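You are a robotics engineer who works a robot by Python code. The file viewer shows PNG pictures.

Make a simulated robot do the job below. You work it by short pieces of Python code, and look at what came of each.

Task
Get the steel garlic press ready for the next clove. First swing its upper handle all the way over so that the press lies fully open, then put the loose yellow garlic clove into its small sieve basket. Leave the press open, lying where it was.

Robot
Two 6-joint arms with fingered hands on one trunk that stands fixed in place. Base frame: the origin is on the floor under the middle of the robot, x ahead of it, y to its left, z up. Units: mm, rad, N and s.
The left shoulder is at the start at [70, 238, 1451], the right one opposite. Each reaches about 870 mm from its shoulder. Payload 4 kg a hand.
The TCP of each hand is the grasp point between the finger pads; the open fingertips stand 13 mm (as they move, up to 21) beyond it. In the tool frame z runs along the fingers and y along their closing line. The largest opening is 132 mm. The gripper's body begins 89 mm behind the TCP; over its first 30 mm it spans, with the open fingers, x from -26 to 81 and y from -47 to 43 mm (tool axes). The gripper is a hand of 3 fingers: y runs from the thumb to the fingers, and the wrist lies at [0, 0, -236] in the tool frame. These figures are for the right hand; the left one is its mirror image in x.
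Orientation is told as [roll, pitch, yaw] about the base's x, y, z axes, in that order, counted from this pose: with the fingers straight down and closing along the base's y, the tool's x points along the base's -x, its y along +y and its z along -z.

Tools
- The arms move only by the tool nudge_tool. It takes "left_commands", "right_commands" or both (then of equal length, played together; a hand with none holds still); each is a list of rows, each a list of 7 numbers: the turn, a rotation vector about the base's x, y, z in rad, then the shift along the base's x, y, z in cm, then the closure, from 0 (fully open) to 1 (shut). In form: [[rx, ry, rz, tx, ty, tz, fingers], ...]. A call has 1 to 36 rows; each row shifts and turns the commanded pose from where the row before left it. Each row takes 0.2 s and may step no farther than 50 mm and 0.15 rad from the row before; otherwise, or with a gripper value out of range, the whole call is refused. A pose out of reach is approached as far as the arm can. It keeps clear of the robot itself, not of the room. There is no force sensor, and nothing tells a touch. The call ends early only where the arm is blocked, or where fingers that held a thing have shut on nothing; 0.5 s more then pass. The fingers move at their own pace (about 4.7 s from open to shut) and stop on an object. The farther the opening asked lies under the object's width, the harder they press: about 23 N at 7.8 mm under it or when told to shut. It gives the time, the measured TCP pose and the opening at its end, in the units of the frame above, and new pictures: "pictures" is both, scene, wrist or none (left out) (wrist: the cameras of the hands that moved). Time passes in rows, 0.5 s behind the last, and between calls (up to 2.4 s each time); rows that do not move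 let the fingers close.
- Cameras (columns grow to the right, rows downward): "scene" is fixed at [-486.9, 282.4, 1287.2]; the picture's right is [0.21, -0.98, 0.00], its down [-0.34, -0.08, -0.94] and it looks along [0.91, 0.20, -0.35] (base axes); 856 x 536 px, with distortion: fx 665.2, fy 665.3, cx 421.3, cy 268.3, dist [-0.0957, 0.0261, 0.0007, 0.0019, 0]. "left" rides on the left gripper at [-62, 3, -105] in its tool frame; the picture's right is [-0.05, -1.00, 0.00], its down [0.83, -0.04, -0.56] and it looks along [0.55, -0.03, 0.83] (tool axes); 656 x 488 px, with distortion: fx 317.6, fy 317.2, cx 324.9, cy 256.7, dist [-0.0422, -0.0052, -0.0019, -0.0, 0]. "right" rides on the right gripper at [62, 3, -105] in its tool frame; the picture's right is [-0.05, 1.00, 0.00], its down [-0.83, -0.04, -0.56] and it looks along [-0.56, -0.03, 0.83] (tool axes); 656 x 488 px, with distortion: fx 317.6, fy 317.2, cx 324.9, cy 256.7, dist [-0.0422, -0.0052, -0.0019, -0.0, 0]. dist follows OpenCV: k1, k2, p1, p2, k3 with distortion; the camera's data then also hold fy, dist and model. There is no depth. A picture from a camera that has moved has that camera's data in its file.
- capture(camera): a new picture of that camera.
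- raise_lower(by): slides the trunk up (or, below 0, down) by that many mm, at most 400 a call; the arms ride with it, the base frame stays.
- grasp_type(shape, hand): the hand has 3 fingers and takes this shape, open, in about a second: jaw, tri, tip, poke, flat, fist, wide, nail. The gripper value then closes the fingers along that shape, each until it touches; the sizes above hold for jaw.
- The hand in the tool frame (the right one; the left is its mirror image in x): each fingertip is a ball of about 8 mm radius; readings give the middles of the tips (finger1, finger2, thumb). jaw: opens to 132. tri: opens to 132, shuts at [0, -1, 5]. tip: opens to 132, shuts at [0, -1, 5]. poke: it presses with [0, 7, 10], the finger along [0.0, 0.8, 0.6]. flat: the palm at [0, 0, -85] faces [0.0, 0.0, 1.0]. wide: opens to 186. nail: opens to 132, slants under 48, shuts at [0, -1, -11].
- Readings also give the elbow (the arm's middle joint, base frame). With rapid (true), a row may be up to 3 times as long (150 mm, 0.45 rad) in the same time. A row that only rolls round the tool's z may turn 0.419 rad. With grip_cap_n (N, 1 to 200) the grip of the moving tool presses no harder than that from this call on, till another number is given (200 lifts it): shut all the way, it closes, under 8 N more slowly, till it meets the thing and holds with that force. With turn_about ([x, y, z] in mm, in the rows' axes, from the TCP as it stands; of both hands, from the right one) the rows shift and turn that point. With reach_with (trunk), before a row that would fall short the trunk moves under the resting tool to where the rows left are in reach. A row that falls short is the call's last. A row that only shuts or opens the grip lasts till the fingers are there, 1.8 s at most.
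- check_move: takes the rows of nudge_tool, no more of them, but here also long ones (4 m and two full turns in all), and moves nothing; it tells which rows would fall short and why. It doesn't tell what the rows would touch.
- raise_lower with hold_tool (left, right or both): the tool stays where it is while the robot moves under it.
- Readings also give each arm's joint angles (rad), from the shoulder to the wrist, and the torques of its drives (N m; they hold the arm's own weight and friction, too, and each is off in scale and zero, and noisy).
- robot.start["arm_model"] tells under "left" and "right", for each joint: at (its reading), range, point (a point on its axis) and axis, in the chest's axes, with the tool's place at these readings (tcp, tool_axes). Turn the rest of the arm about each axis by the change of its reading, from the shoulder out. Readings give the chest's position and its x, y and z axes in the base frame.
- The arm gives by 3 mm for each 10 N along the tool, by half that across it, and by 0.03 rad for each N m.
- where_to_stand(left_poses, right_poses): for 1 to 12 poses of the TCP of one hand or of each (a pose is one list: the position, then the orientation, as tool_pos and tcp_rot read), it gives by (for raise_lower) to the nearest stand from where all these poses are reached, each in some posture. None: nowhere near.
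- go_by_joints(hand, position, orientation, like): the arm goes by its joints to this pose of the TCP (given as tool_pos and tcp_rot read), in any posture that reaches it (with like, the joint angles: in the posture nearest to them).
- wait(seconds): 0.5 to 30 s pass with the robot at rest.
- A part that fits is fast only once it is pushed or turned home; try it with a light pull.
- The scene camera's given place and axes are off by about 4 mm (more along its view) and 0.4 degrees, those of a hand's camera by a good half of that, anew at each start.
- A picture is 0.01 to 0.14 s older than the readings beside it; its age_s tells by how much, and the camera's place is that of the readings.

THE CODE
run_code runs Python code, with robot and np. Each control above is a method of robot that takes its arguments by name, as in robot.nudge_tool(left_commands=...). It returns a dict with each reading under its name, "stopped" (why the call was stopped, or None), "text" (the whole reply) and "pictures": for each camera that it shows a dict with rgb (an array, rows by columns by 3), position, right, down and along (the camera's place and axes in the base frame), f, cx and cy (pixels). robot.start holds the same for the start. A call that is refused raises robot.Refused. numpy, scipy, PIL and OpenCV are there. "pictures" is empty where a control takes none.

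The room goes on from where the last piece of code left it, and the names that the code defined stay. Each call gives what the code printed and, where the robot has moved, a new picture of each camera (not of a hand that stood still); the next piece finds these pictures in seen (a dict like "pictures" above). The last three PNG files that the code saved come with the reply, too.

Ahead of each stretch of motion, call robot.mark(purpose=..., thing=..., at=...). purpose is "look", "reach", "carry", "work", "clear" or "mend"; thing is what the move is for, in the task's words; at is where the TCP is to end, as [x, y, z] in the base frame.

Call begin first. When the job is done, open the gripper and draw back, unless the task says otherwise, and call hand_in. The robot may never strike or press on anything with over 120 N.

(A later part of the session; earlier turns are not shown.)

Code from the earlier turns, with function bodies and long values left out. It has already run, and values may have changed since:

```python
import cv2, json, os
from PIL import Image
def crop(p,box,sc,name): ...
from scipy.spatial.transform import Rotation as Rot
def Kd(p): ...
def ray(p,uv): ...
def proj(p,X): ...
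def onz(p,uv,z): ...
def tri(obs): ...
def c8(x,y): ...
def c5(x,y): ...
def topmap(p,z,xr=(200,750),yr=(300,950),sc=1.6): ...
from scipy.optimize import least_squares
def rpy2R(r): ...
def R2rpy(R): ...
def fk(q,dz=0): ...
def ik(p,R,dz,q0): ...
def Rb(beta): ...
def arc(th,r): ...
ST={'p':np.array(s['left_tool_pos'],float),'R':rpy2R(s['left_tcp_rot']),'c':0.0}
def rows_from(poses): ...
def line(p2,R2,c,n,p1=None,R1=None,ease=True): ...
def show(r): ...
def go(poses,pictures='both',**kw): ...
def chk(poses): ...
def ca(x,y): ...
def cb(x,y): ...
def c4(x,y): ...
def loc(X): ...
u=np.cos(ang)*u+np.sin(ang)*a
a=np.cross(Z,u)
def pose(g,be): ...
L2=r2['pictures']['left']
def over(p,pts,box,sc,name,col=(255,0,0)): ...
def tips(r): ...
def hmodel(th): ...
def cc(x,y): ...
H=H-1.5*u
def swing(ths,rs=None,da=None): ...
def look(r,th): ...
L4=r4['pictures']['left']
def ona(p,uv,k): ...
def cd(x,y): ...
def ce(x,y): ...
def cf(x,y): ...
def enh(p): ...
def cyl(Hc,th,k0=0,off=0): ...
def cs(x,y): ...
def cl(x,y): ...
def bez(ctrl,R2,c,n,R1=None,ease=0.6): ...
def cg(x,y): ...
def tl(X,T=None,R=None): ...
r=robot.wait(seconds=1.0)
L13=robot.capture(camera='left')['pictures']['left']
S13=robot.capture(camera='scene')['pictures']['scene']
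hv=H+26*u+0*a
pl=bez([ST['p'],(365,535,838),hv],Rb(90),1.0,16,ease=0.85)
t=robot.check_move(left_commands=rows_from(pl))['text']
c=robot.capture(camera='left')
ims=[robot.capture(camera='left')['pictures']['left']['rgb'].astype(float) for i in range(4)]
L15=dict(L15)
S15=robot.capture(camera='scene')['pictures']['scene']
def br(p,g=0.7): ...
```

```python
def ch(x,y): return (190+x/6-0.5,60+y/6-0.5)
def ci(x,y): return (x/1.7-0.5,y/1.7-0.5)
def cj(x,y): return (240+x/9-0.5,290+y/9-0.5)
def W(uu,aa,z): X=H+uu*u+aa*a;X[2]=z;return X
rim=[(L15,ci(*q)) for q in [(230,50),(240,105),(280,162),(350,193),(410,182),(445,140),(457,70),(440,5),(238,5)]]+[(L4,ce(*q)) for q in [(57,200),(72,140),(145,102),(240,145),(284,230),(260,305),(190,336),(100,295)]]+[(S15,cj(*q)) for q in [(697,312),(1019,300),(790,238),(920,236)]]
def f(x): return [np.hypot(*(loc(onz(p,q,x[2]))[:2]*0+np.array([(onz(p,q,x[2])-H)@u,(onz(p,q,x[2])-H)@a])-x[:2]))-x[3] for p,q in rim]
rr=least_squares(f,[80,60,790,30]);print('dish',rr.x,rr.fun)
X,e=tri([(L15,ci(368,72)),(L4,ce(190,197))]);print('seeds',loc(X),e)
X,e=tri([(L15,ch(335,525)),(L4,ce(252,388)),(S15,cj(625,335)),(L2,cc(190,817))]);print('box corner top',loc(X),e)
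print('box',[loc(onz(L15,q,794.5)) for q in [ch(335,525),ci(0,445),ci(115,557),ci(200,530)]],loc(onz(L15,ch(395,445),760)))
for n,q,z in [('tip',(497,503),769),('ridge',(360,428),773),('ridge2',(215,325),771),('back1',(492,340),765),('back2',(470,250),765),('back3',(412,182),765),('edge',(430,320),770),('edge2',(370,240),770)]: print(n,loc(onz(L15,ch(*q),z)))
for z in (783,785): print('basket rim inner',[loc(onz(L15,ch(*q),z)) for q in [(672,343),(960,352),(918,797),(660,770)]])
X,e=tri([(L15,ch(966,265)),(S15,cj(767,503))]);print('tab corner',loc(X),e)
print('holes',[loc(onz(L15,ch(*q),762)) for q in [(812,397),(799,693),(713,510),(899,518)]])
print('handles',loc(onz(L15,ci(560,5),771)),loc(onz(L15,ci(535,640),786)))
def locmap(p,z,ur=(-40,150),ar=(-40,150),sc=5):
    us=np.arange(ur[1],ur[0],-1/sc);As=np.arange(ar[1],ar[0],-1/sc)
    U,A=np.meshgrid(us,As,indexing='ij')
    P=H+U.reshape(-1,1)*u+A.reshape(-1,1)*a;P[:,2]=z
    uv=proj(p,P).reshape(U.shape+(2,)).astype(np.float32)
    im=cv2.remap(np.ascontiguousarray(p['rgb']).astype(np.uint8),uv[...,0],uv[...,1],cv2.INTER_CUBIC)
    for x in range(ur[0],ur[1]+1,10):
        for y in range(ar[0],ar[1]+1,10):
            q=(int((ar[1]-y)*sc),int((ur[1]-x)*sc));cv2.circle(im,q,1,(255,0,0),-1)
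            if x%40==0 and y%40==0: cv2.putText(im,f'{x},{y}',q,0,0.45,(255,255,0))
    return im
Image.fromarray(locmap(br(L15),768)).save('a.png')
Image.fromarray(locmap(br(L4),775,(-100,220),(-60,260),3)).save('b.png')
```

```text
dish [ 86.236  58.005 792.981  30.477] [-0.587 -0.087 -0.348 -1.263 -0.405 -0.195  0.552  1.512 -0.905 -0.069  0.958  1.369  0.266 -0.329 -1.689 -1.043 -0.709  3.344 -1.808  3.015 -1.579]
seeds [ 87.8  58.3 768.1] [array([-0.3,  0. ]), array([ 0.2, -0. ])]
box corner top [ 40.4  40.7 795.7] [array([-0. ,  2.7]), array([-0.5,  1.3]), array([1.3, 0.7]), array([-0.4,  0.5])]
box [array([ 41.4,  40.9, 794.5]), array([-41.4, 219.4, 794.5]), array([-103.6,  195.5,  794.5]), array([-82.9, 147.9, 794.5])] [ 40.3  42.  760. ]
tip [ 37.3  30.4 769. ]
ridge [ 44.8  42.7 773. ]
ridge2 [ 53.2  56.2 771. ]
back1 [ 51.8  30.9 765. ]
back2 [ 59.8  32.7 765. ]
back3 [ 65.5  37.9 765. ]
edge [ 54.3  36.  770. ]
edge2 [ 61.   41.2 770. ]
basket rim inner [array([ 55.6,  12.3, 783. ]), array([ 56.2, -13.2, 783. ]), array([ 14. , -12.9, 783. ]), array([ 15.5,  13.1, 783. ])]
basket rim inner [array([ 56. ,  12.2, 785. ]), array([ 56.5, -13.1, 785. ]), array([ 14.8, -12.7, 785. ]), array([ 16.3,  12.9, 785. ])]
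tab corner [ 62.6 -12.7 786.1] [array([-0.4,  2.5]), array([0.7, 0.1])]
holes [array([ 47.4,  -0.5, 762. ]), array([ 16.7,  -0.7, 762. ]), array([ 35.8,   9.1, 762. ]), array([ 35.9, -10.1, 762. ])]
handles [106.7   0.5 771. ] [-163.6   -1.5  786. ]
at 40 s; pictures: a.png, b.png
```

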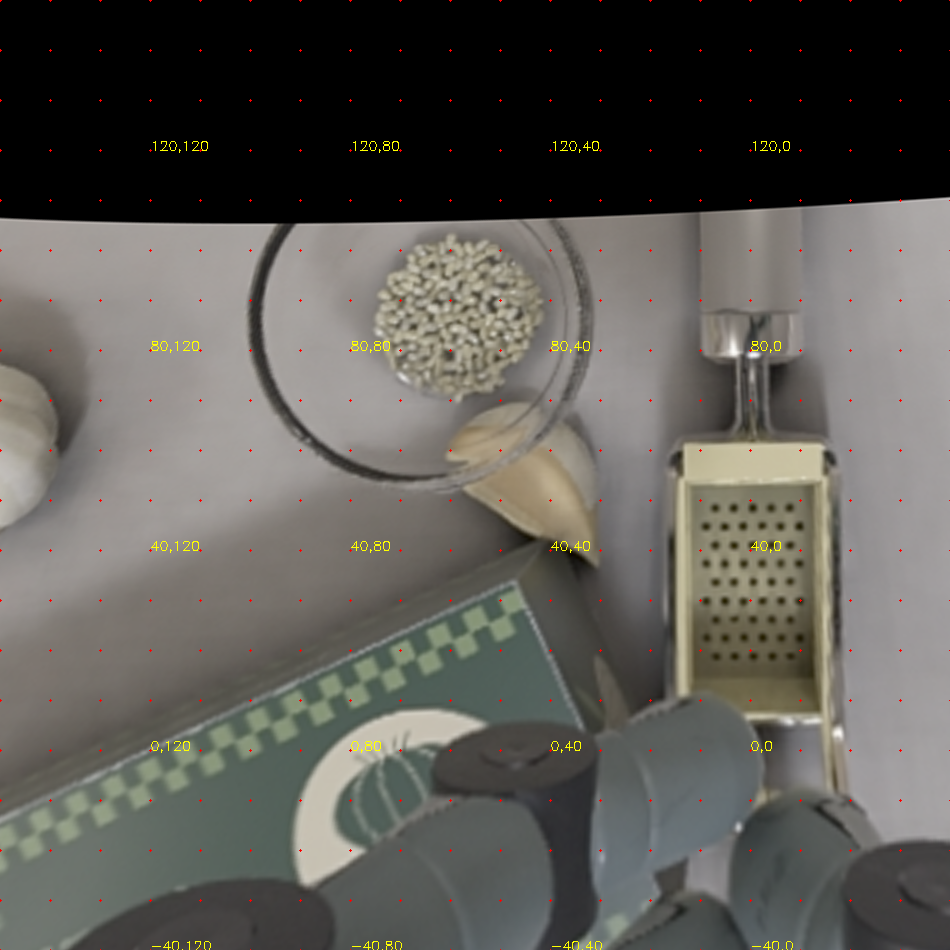

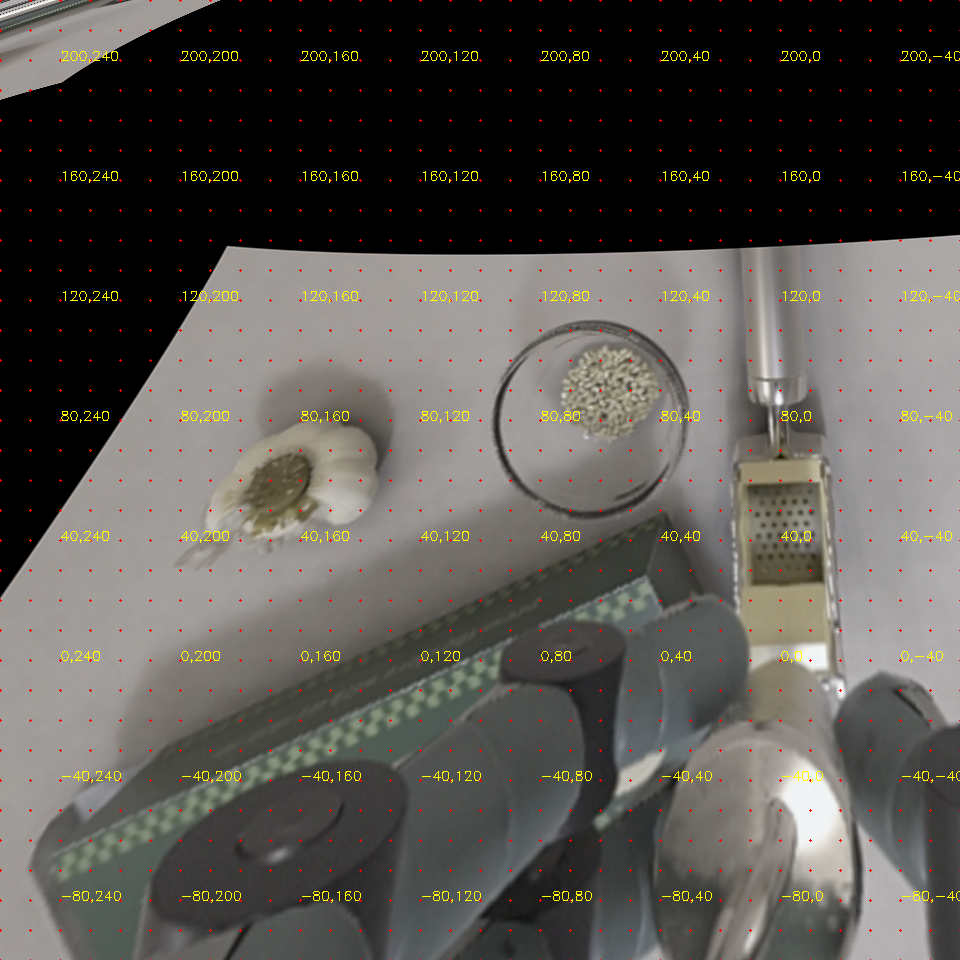

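```python
def Ry(deg,be=90): return Rot.from_rotvec([0,0,np.radians(deg)]).as_matrix()@Rb(be)
for dz in (-290,-320):
    print(dz)
    for p,R in [(ST['p'],ST['R']),(W(87,57,830),Ry(25)),(W(87,57,789),Ry(25)),(W(200,70,797),Ry(25)),(W(200,70,830),Ry(25)),(W(62,54,773),Ry(25)),(W(100,65,773),Ry(58)),(W(100,65,815),Ry(58)),(W(36,0,799),Ry(0)),(W(36,0,850),Ry(0))]:
        q,e=ik(p,R,dz,np.array([0.5,1.0,0,0.9,0.8,-1.6,0]));print(p.round(),q,round(e,1))
```

```text
-290
[429. 685. 856.] [ 0.454  1.116  0.     1.074  0.967 -1.77  -0.043] 0.0
[506. 651. 830.] [ 0.794  0.832  0.     0.812  0.556 -1.765  0.301] 0.0
[506. 651. 789.] [ 0.773  0.801  0.     0.729  0.542 -1.664  0.278] 0.0
[563. 553. 797.] [ 0.784  0.624  0.     0.904  0.436 -1.772  0.468] 0.0
[563. 553. 830.] [ 0.813  0.641  0.     0.957  0.442 -1.851  0.479] 0.0
[493. 673. 773.] [ 0.808  0.815  0.     0.599  0.527 -1.587  0.201] 0.0
[518. 642. 773.] [ 0.822  0.754  0.     0.642  0.485 -1.612  0.841] 0.0
[518. 642. 815.] [ 0.827  0.787  0.     0.752  0.507 -1.724  0.87 ] 0.0
[433. 675. 799.] [ 0.399  1.042  0.     1.037  0.926 -1.668 -0.048] 0.0
[433. 675. 850.] [ 0.437  1.104  0.     1.101  0.969 -1.765 -0.015] 0.0
-320
[429. 685. 856.] [ 0.503  1.138  0.     1.094  0.968 -1.833 -0.037] 0.0
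[506. 651. 830.] [ 0.829  0.849  0.     0.851  0.553 -1.834  0.308] 0.0
[506. 651. 789.] [ 0.786  0.825  0.     0.794  0.555 -1.739  0.296] 0.0
[563. 553. 797.] [ 0.809  0.64   0.     0.953  0.442 -1.844  0.478] 0.0
[563. 553. 830.] [ 0.85   0.653  0.     0.99   0.44  -1.918  0.483] 0.0
[493. 673. 773.] [ 0.801  0.843  0.     0.69   0.549 -1.671  0.228] 0.0
[518. 642. 773.] [ 0.821  0.778  0.     0.726  0.503 -1.694  0.864] 0.0
[518. 642. 815.] [ 0.852  0.805  0.     0.801  0.508 -1.796  0.881] 0.0
[433. 675. 799.] [ 0.416  1.081  0.     1.079  0.956 -1.724 -0.026] 0.0
[433. 675. 850.] [ 0.483  1.128  0.     1.123  0.975 -1.828 -0.008] 0.0
at 40 s; pictures: none, as the robot has not moved
```

```python
robot.mark(purpose='mend',thing='glass dish that hems in the dropped garlic clove',at=[float(x) for x in W(87,57,790)])
r=robot.raise_lower(by=-165,hold_tool='left');show(r)
ST['p']=np.array(r['left_tool_pos'],float)+[0.5,0,-1]
pl=line(W(87,57,832),Ry(25),0.40,10)
t=robot.check_move(left_commands=rows_from(pl))['text'];print(t)
if t.startswith('every row'):
    r16=go(pl)
    L16=r16['pictures']['left'];S16=r16['pictures']['scene']
    def circ(cu,ca_,z,rad): return [W(cu+rad*np.cos(t),ca_+rad*np.sin(t),z) for t in np.linspace(0,6.283,24)]
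    over(br(L16),circ(86.3,58,793,30.5)+[W(37.3,30.4,769),W(41,41,795)],(190,100,470,330),4,'a.png')
    print([loc(t) for t in tips(r16)])
```

```text
stopped the held thing left the tool; the commanded pose is now the measured one
  time_s 40.2
  left_tool_pos [428.3, 684.8, 857.6]
  left_tcp_rot [0.0, 0.006, -1.161]
  left_grip_width 0.0
  left_fingertips [[-11.7, 5.2, 4.9], [12.1, 4.1, 5.2], [0.0, -4.3, 3.5]]
  left_joint angles [0.428, 0.908, 0.0, 0.787, 0.801, -1.466, -0.183]
  left_joint torques [8.97, 13.69, 0.45, 4.14, 0.03, -0.06, 0.09]
  chest position [3.8, 1.9, 1316.6]
  cmd [429.154 684.514 856.   ] [ 0.     0.    -1.162]
left hand would fall short: row 9 (row 9: the arm is stretched; short by 8.0 mm and 0.035 rad; the last pose is in reach with the trunk moved by -50.0 mm; with reach_with the robot looks for a place from which the rows are in reach)
left fingertips at the last pose, as now bent (base frame): [[517.0, 646.0, 828.0], [499.0, 662.0, 829.0], [502.0, 648.0, 830.0]]
at 40 s; pictures: scene
```

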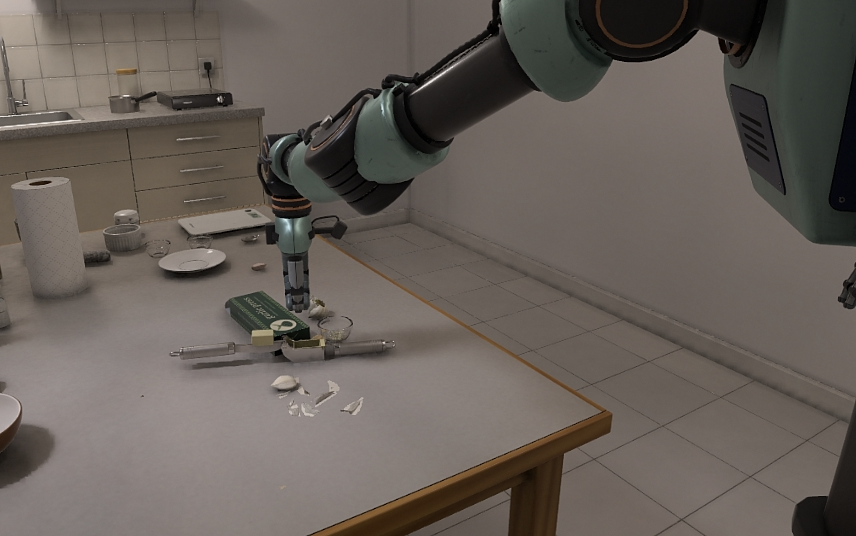

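```python
r=robot.raise_lower(by=-165,hold_tool='left');show(r)
ST['p']=np.array(r['left_tool_pos'],float);ST['R']=rpy2R(r['left_tcp_rot'])
pl=line(W(87,57,832),Ry(25),0.40,11)
t=robot.check_move(left_commands=rows_from(pl))['text'];print(t)
if t.startswith('every row') and not r['stopped']:
    r16=go(pl)
    L16=r16['pictures']['left'];S16=r16['pictures']['scene']
    def circ(cu,ca_,z,rad): return [W(cu+rad*np.cos(t),ca_+rad*np.sin(t),z) for t in np.linspace(0,6.283,24)]
    over(br(L16),circ(86.3,58,793,30.5)+[W(37.3,30.4,769),W(41,41,795)],(190,100,470,330),4,'a.png')
    print([loc(t) for t in tips(r16)])
```

```text
stopped None
  time_s 43.1
  left_tool_pos [427.1, 684.5, 859.8]
  left_tcp_rot [0.0, 0.006, -1.161]
  left_grip_width 0.0
  left_fingertips [[-12.1, 5.8, 4.8], [12.0, 6.1, 4.8], [0.0, -4.3, 3.5]]
  left_joint angles [0.433, 1.15, 0.0, 1.114, 1.007, -1.784, -0.016]
  left_joint torques [8.91, 15.19, 0.47, 3.5, 0.06, -0.11, 0.06]
  chest position [3.1, 1.6, 1150.5]
  cmd [428.8 684.8 856.6] [ 0.     0.    -1.162]
every row is in reach
left fingertips at the last pose, as now bent (base frame): [[520.0, 648.0, 825.0], [502.0, 664.0, 825.0], [504.0, 648.0, 827.0]]
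stopped None
  time_s 45.8
  left_tool_pos [505.7, 651.9, 831.1]
  left_tcp_rot [-0.006, -0.001, -0.726]
  left_grip_width 78.2
  left_fingertips [[-12.2, 46.9, 4.3], [11.5, 46.7, 5.0], [0.7, -48.1, 5.3]]
  left_joint angles [0.792, 0.845, 0.0, 0.845, 0.571, -1.798, 0.311]
  left_joint torques [12.58, 9.48, 0.48, 4.9, -0.05, 0.05, 0.03]
  chest position [3.4, 1.4, 1150.8]
  cmd [505.721 651.235 832.   ] [ 0.     0.    -0.725]
[array([ 77.7, 104.9, 826.5]), array([ 56.3,  94.7, 825.8]), array([106.1,  13.3, 826.1])]
at 46 s; pictures: scene, right, left, a.png
```

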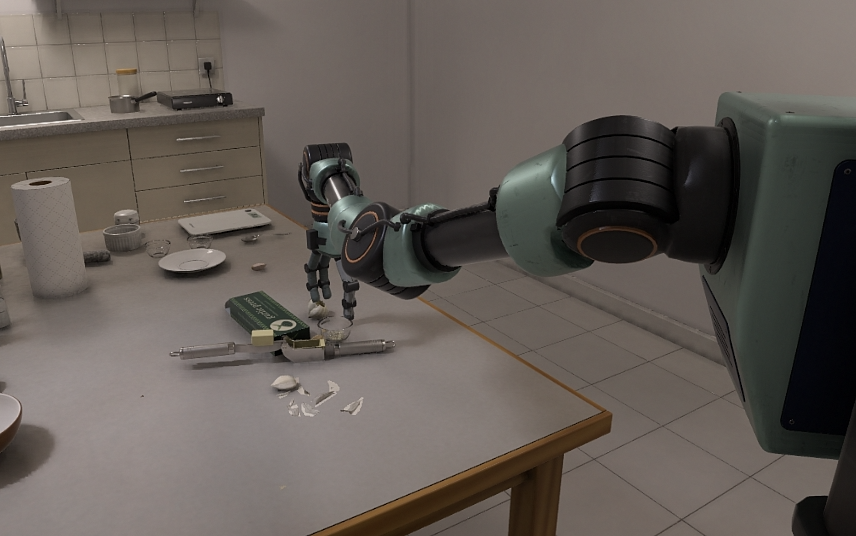

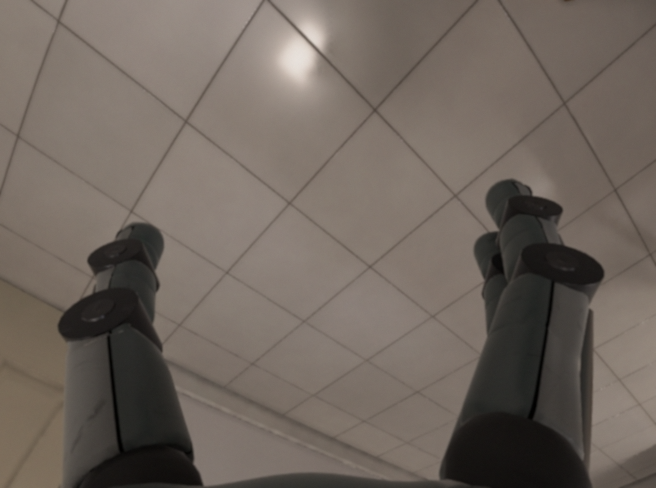

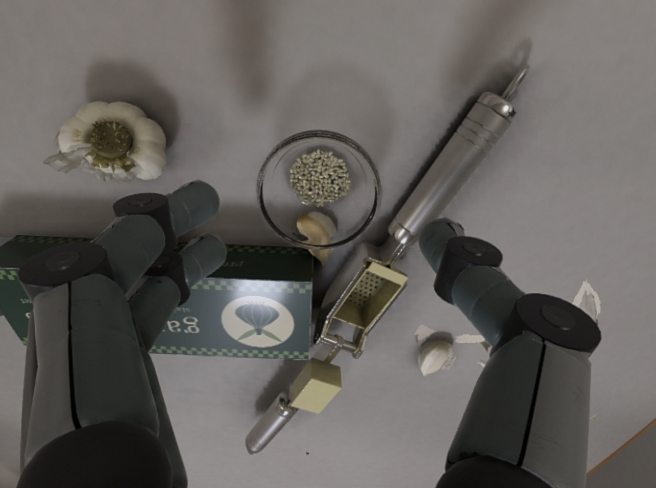

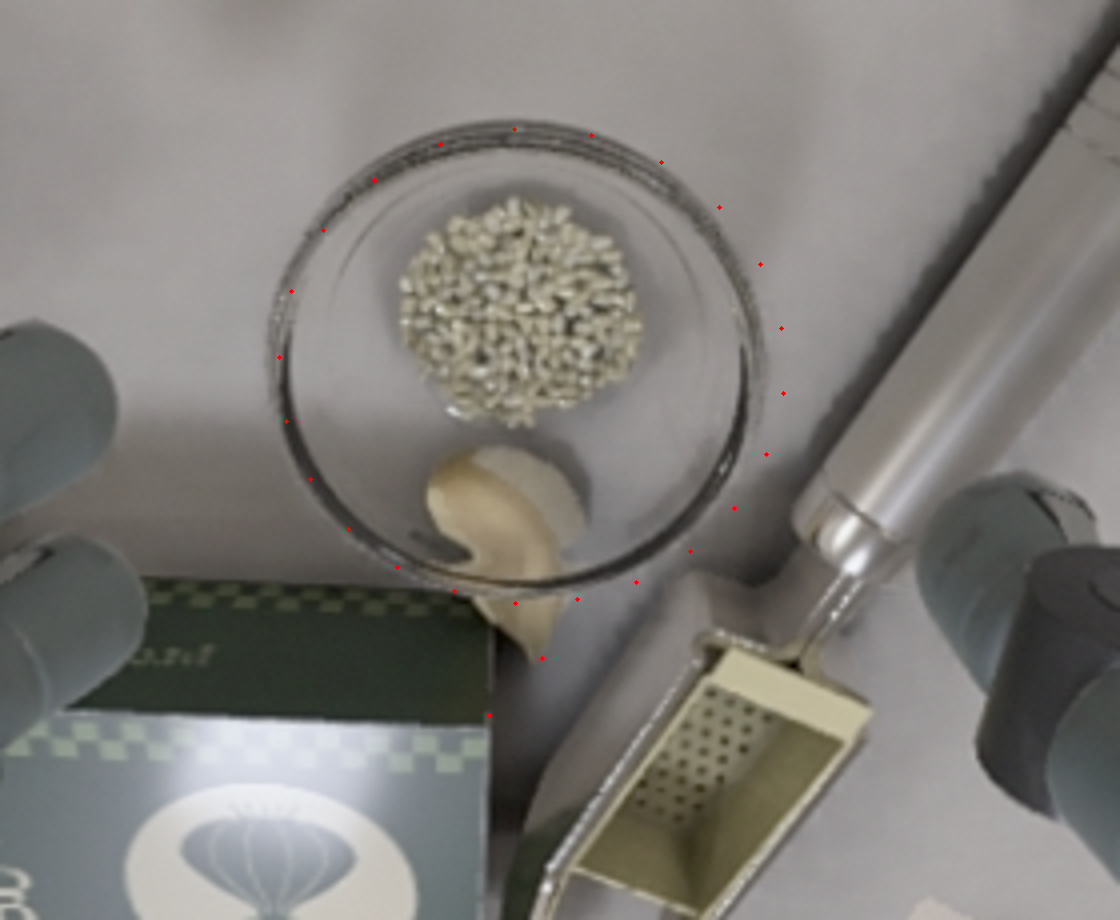

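```python
pd=W(86.8,57.8,790.5)
pl=line(pd,Ry(25),0.465,6)+[(pd,Ry(25),0.465),(pd,Ry(25),0.62)]
r17=go(pl,grip_cap_n=7)
L17=r17['pictures']['left'];S17=r17['pictures']['scene']
over(br(L17),circ(86.3,59,793,30)+[W(37.3,30.4,769),W(41,41,795)],(170,110,480,350),3.6,'a.png')
over(br(S17),[],(260,270,400,375),8,'b.png')
print([loc(t) for t in tips(r17)])
```

```text
stopped None
  time_s 48.7
  left_tool_pos [507.7, 651.3, 788.3]
  left_tcp_rot [-0.006, 0.0, -0.726]
  left_grip_width 51.2
  left_fingertips [[-11.9, 34.3, 4.6], [12.8, 34.2, 5.1], [-0.5, -34.0, 3.9]]
  left_joint angles [0.771, 0.812, 0.0, 0.757, 0.553, -1.693, 0.286]
  left_joint torques [12.17, 10.27, 0.59, 5.53, 0.06, -0.05, 0.06]
  chest position [3.5, 1.3, 1150.8]
  cmd [506.375 651.736 790.5  ] [ 0.     0.    -0.725]
[array([ 84.1,  94.9, 783.5]), array([ 61.7,  84.4, 783. ]), array([102.5,  28.2, 784.6])]
at 49 s; pictures: scene, left, a.png, b.png
```

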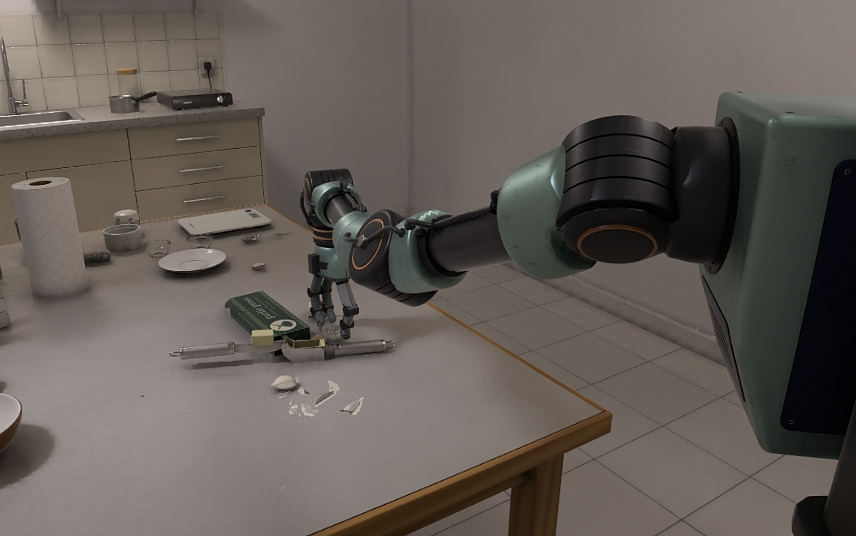

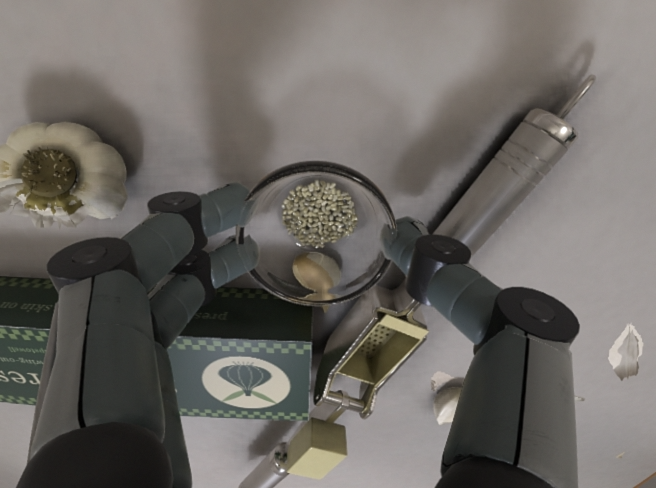

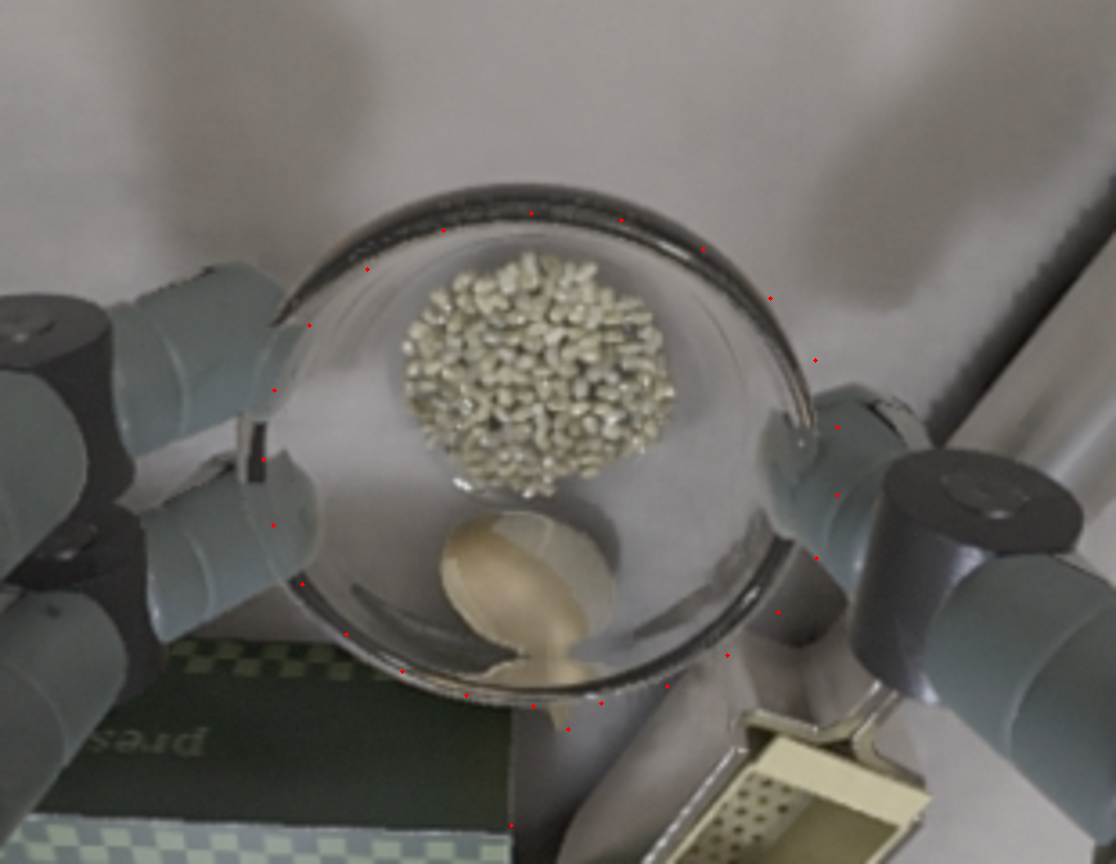

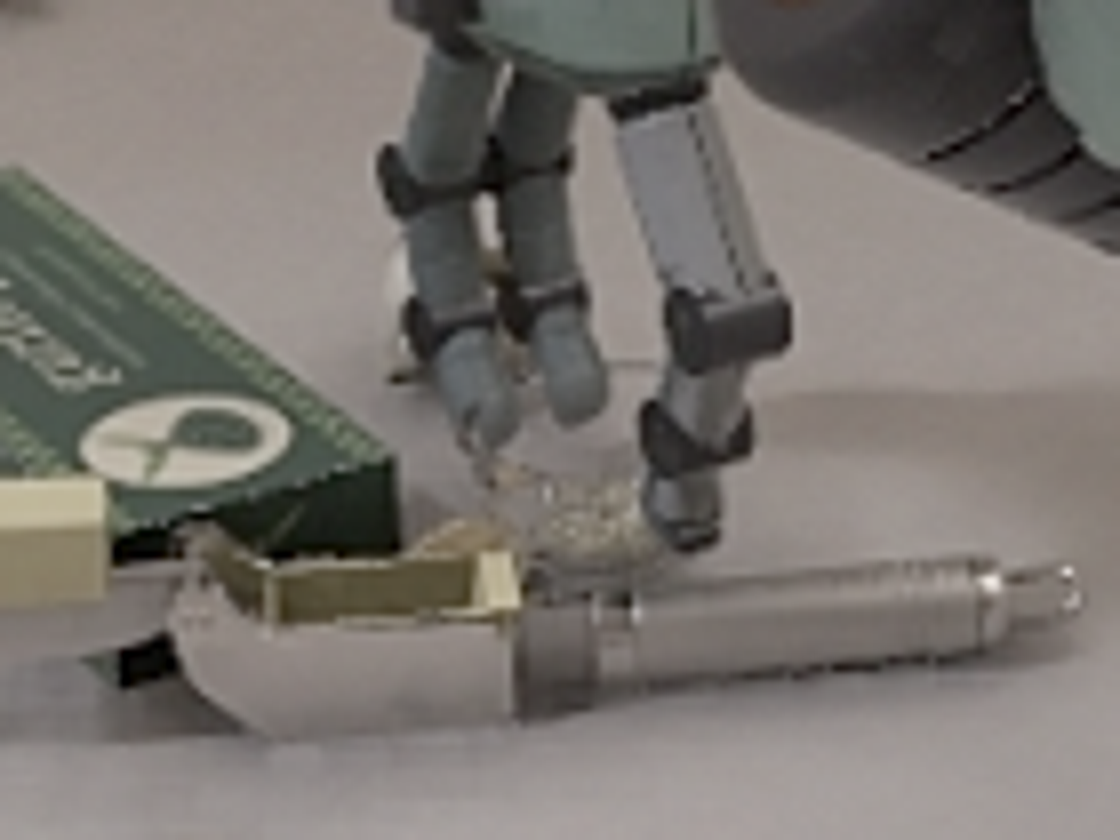

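```python
PD0=ST['p'].copy()
pe=PD0+115*u+14*a
robot.mark(purpose='mend',thing='glass dish, set aside for the moment',at=[float(x) for x in pe])
pl=[(PD0,Ry(25),1.0),(PD0+[0,0,2.5],Ry(25),1.0),(PD0+[0,0,5]+2*u,Ry(25),1.0)]
pl+=bez([pl[-1][0],(PD0+pe)/2+[0,0,9],pe+[0,0,5]],Ry(25),1.0,10,ease=0.85)
pl+=[(pe+[0,0,2.2],Ry(25),1.0),(pe+[0,0,-0.5],Ry(25),1.0)]
r18=go(pl)
L18=r18['pictures']['left'];S18=r18['pictures']['scene']
over(br(L18),[W(37.3,30.4,769),W(41,41,795)],(150,110,480,400),3.4,'a.png')
```

```text
stopped None
  time_s 52.0
  left_tool_pos [566.2, 551.4, 788.5]
  left_tcp_rot [-0.004, 0.0, -0.726]
  left_grip_width 50.6
  left_fingertips [[-12.6, 33.4, 4.5], [12.8, 34.2, 5.1], [-0.5, -34.0, 3.9]]
  left_joint angles [0.785, 0.621, 0.0, 0.909, 0.436, -1.778, 0.471]
  left_joint torques [13.51, 7.93, 0.46, 5.41, 0.14, 0.09, 0.02]
  chest position [4.4, 1.0, 1151.7]
  cmd [564.983 551.806 790.   ] [ 0.     0.    -0.725]
at 52 s; pictures: scene, left, a.png
```

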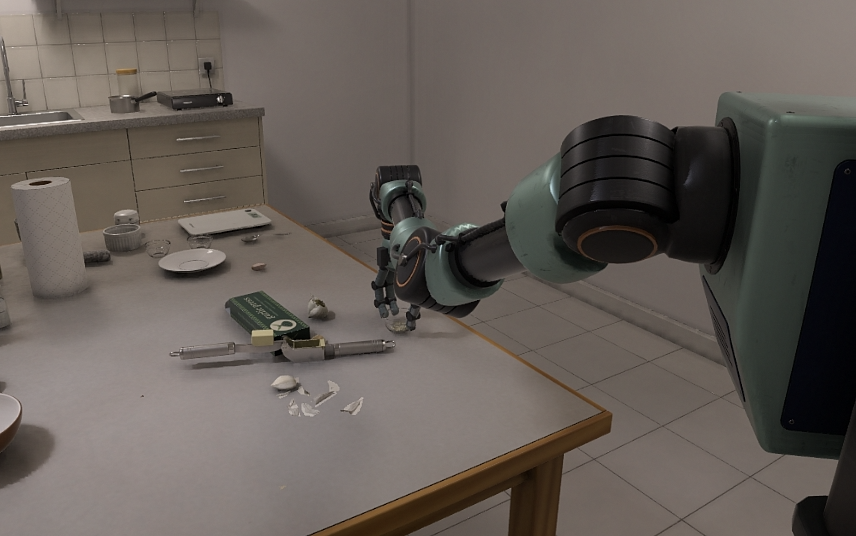

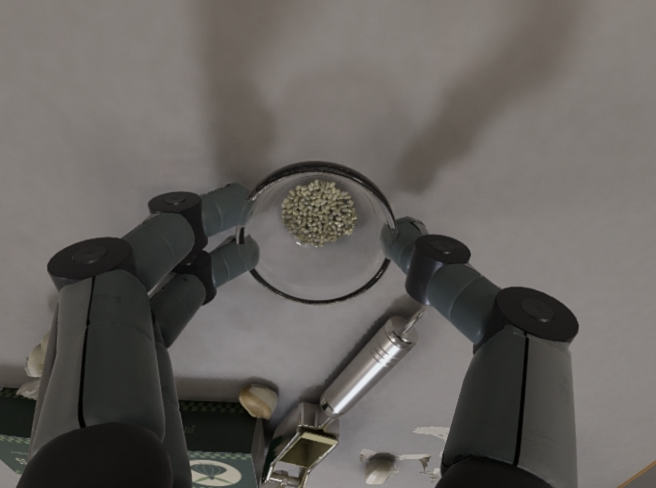

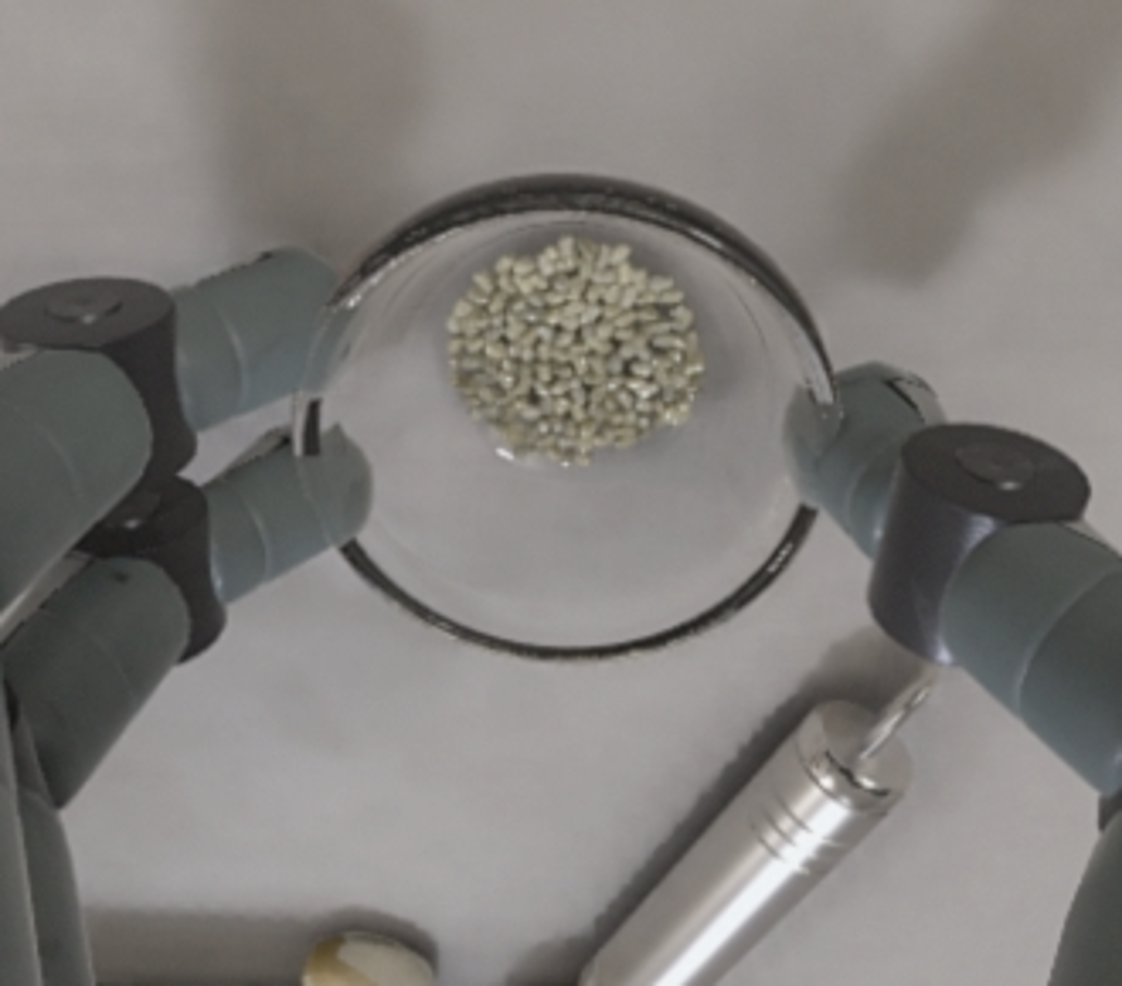

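```python
PD1=ST['p'].copy()
hv=W(66,53,822)
robot.mark(purpose='mend',thing='dropped yellow garlic clove',at=[float(x) for x in W(64,52,773)])
pl=[(PD1,Ry(25),0.45),(PD1+[0,0,6],Ry(25),0.45),(PD1+[0,0,16],Ry(25),0.45),(PD1+[0,0,27],Ry(25),0.45)]
pl+=bez([pl[-1][0],PD1+[0,0,44]-15*u,hv],Ry(25),0.72,9,ease=0.6)
pl[4]=(pl[4][0],pl[4][1],0.45)
r19=go(pl)
L19=r19['pictures']['left'];S19=r19['pictures']['scene']
over(br(L19),[W(37.3,30.4,769),W(41,41,795)],(230,130,430,310),5.5,'a.png')
over(br(L18),[],(220,365,320,445),11,'b.png')
print([loc(t) for t in tips(r19)])
```

```text
stopped None
  time_s 55.9
  left_tool_pos [493.6, 668.6, 818.9]
  left_tcp_rot [-0.006, -0.001, -0.726]
  left_grip_width 38.8
  left_fingertips [[-12.1, 24.9, 5.1], [12.4, 27.4, 5.0], [-0.2, -28.1, 4.2]]
  left_joint angles [0.78, 0.871, 0.0, 0.791, 0.588, -1.751, 0.267]
  left_joint torques [11.28, 10.78, 0.35, 5.28, 0.01, 0.03, 0.08]
  chest position [4.0, 1.5, 1151.7]
  cmd [493.694 668.908 822.   ] [ 0.     0.    -0.725]
[array([ 66.7,  80.4, 813.7]), array([ 43.5,  72.4, 813.7]), array([ 78.3,  27.4, 814.9])]
at 56 s; pictures: scene, left, a.png, b.png
```

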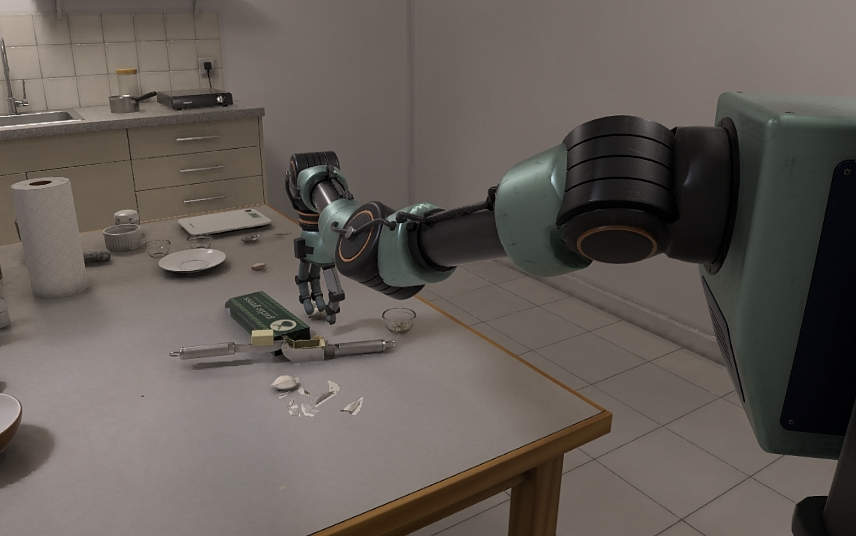

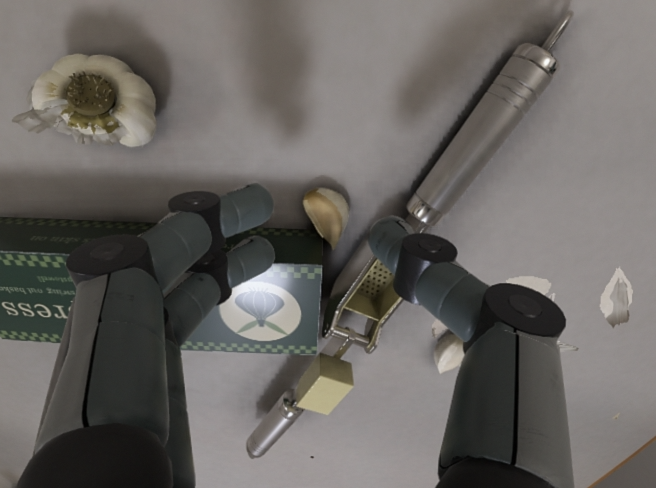

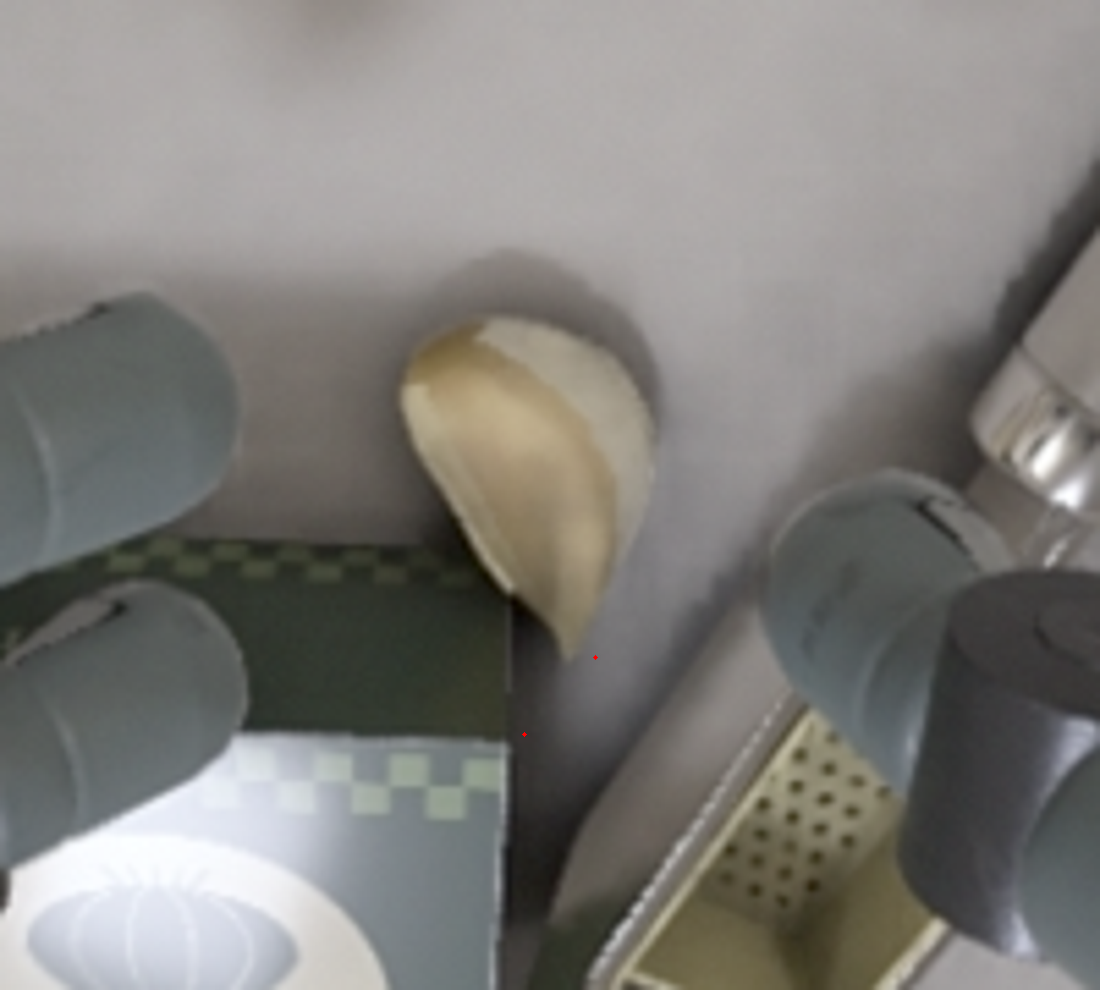

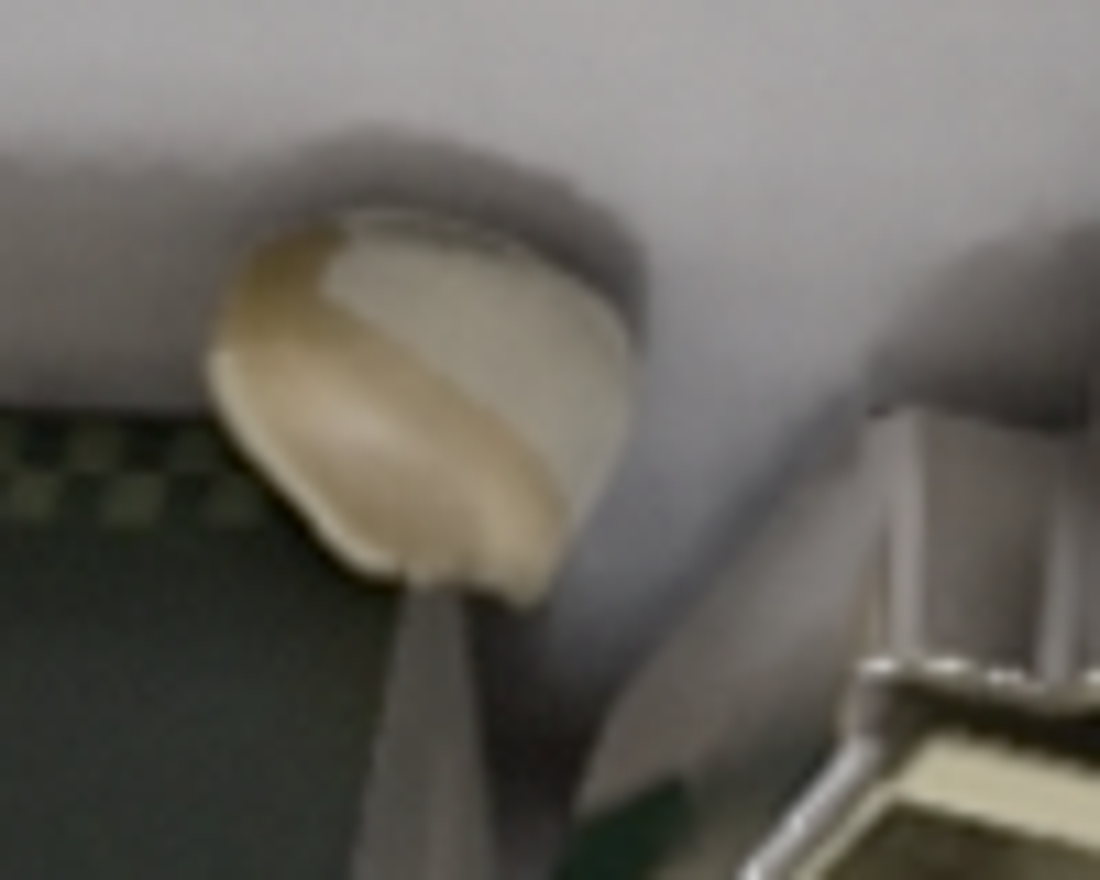

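```python
def ck(x,y): return (230+x/5.5-0.5,130+y/5.5-0.5)
def cm(x,y): return (220+x/11-0.5,365+y/11-0.5)
T19=np.array(r19['left_tool_pos']);R19=rpy2R(r19['left_tcp_rot'])
def t19(X): return tl(X,T19,R19)
for n,q,z in [('tip',(570,660),769),('ridge',(510,593),773),('ridge2',(440,485),772),('butt ridge',(402,390),770),('butt',(425,345),767),('back0',(485,318),764),('back1',(560,328),763),('back2',(620,368),763),('back3',(655,440),763),('back4',(635,530),765),('edge',(570,400),769),('edge2',(612,480),769),('box top corner',(505,742),795),('box top edge',(250,733),795),('box bottom edge',(250,540),760)]:
    X=onz(L19,ck(*q),z);print(n,loc(X),t19(X))
for n,o in {'white corner':[(L19,ck(475,338)),(L18,cm(325,288))],'tip':[(L19,ck(570,660)),(L18,cm(525,606)),(L15,ch(497,503))],'butt ridge':[(L19,ck(408,385)),(L18,cm(218,352))],'head corner':[(L18,cm(868,668)),(L15,ch(650,270)),(L16,(190+703/4-.5,100+638/4-.5))],'head bottom':[(L18,cm(905,412)),(L16,(190+690/4-.5,100+575/4-.5)),(L15,ch(660,238))]}.items():
    X,e=tri(o);print(n,loc(X),t19(X),e)
def onx(p,uv,x,T,R):
    o,v=ray(p,uv);o=(o-T)@R;v=v@R;return (o+v*(x-o[0])/v[0]).round(1)
print('thumb distal joint',[onx(L19,q,-9.5,T19,R19) for q in [(431,244),(405,243),(456,250),(430,233),(433,260)]])
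print('thumb mid joint',[onx(L19,q,-11,T19,R19) for q in [(523,307),(484,300),(566,320)]])
print('f1 distal',[onx(L19,q,-21,T19,R19) for q in [(196,201),(169,205),(221,200)]])
print('f1 mid',[onx(L19,q,-22.5,T19,R19) for q in [(104,253),(68,262),(150,245)]])
for n,X in [('neck',W(72,3,783)),('cap',W(79,10,771)),('captop',W(79,0,781))]: print(n,t19(X))
over(br(S19),[],(285,250,365,335),12,'a.png')
```

```text
tip [ 35.8  32.6 769. ] [36.2 -5.1 49.9]
ridge [ 42.1  43.  773. ] [26.1  1.6 45.9]
ridge2 [ 49.1  54.3 772. ] [14.9  8.9 46.8]
butt ridge [ 55.5  61.5 770. ] [ 6.1 12.8 48.8]
butt [ 59.4  61.2 767. ] [ 2.7 10.8 51.8]
back0 [ 63.4  56.9 764. ] [ 0.9  5.2 54.9]
back1 [ 65.5  49.8 763. ] [ 2.  -2.1 55.9]
back2 [ 64.6  42.6 763. ] [ 5.8 -8.2 55.9]
back3 [ 59.5  35.7 763. ] [ 13.4 -12.4  56. ]
back4 [ 50.6  33.  765. ] [ 22.6 -11.   53.9]
edge [ 61.6  46.7 769. ] [ 6.8 -3.2 49.9]
edge2 [ 56.1  39.  769. ] [15.1 -7.9 49.9]
box top corner [ 39.5  42.1 795. ] [28.8  1.8 23.9]
box top edge [ 29.8  62.8 795. ] [28.9 24.6 23.7]
box bottom edge [ 28.4  67.  760. ] [28.4 29.2 58.7]
white corner [ 62.1  57.3 766.7] [ 1.9  6.1 52.2] [array([-0.,  0.]), array([0.1, 0. ])]
tip [ 35.7  32.  767.6] [36.5 -5.6 51.3] [array([ 0.8, -0.8]), array([ 1.7, -0.2]), array([-2.2,  1.9])]
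butt ridge [ 55.6  61.3 768.8] [ 6.1 12.5 50.1] [array([-0.4, -0.1]), array([0.4, 0.1])]
head corner [ 59.6  15.8 779.9] [ 21.6 -30.5  39.1] [array([3.2, 1.1]), array([-2.4,  2.8]), array([-0.7, -2.3])]
head bottom [ 60.1  15.6 762.5] [ 21.3 -30.7  56.5] [array([1.6, 0.8]), array([ 0.2, -2. ]), array([-1.4,  2.4])]
thumb distal joint [array([ -9.5, -32.8, -16.5]), array([ -9.5, -24.1, -16.6]), array([ -9.5, -40.1, -19.6]), array([ -9.5, -34.5,  -9. ]), array([ -9.5, -30.7, -26. ])]
thumb mid joint [array([-11. , -47. , -47.7]), array([-11. , -37.8, -45.5]), array([-11. , -55.7, -52. ])]
f1 distal [array([-21. ,  41.3, -16.8]), array([-21. ,  48. , -20.3]), array([-21. ,  34.2, -15.3])]
f1 mid [array([-22.5,  50.4, -48.5]), array([-22.5,  55.9, -52.4]), array([-22.5,  42.1, -44.5])]
neck [ 15.8 -47.4  36.2]
cap [  6.5 -43.9  48.2]
captop [ 10.7 -53.   38.2]
at 56 s; pictures: a.png
```

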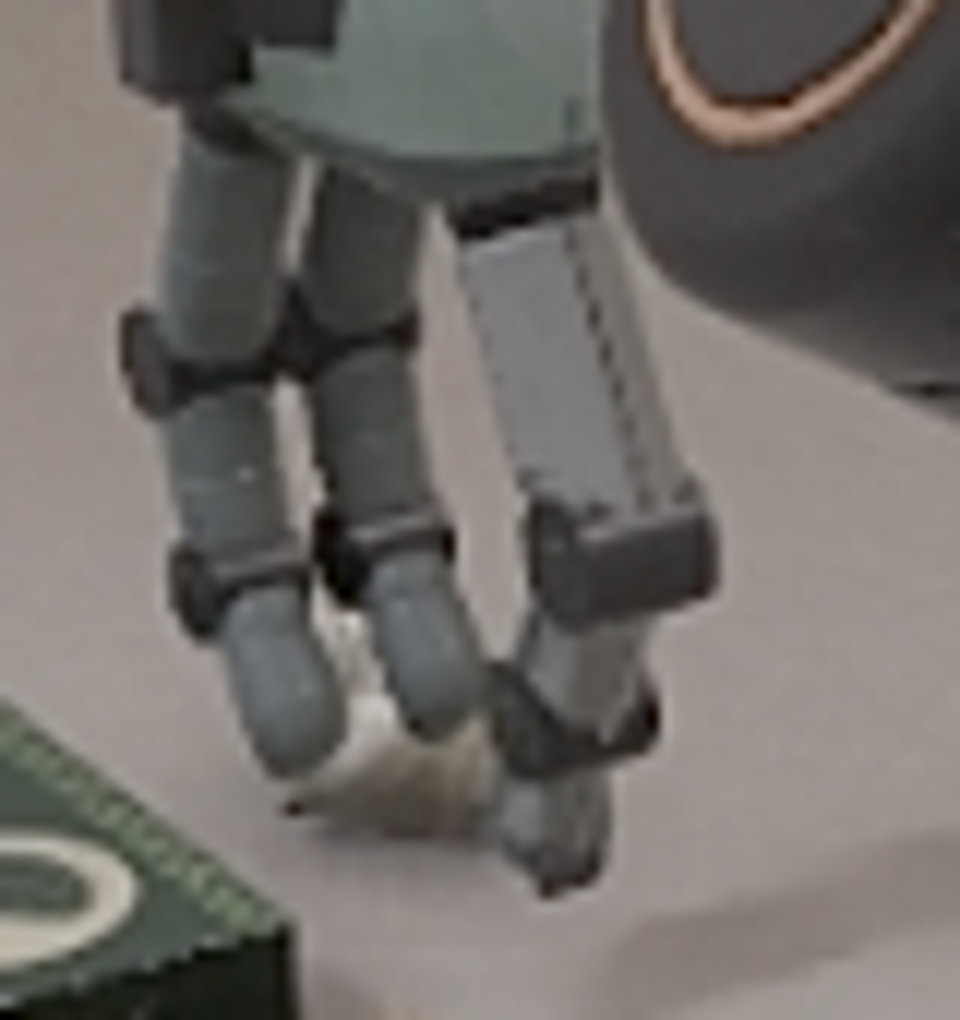

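```python
p=ST['p']+R19@np.array([4,0,0]);p[2]=776.0
r20=go(line(p,Ry(25),0.775,7))
L20=r20['pictures']['left'];S20=r20['pictures']['scene']
over(br(L20),list(tips(r20)),(230,150,430,310),5.5,'a.png')
over(br(S20),[],(275,285,375,370),10,'b.png')
print([loc(t) for t in tips(r20)],[t19(t) for t in tips(r20)])
```

```text
stopped None
  time_s 57.6
  left_tool_pos [492.0, 671.4, 774.2]
  left_tcp_rot [-0.004, 0.0, -0.726]
  left_grip_width 29.6
  left_fingertips [[-12.0, 21.9, 4.4], [11.4, 23.6, 4.7], [-0.1, -23.6, 3.8]]
  left_joint angles [0.761, 0.838, 0.0, 0.691, 0.571, -1.637, 0.234]
  left_joint torques [10.84, 10.65, 0.42, 4.98, 0.09, 0.01, 0.05]
  chest position [3.9, 1.1, 1151.7]
  cmd [490.703 671.564 776.   ] [ 0.     0.    -0.725]
[array([ 64.7,  77.3, 769.7]), array([ 42.8,  69. , 769.4]), array([ 73.1,  31.1, 770.5])] [array([-8.9, 23.2, 49.1]), array([14.5, 24.9, 49.3]), array([  3. , -22.3,  48.5])]
at 58 s; pictures: scene, left, a.png, b.png
```

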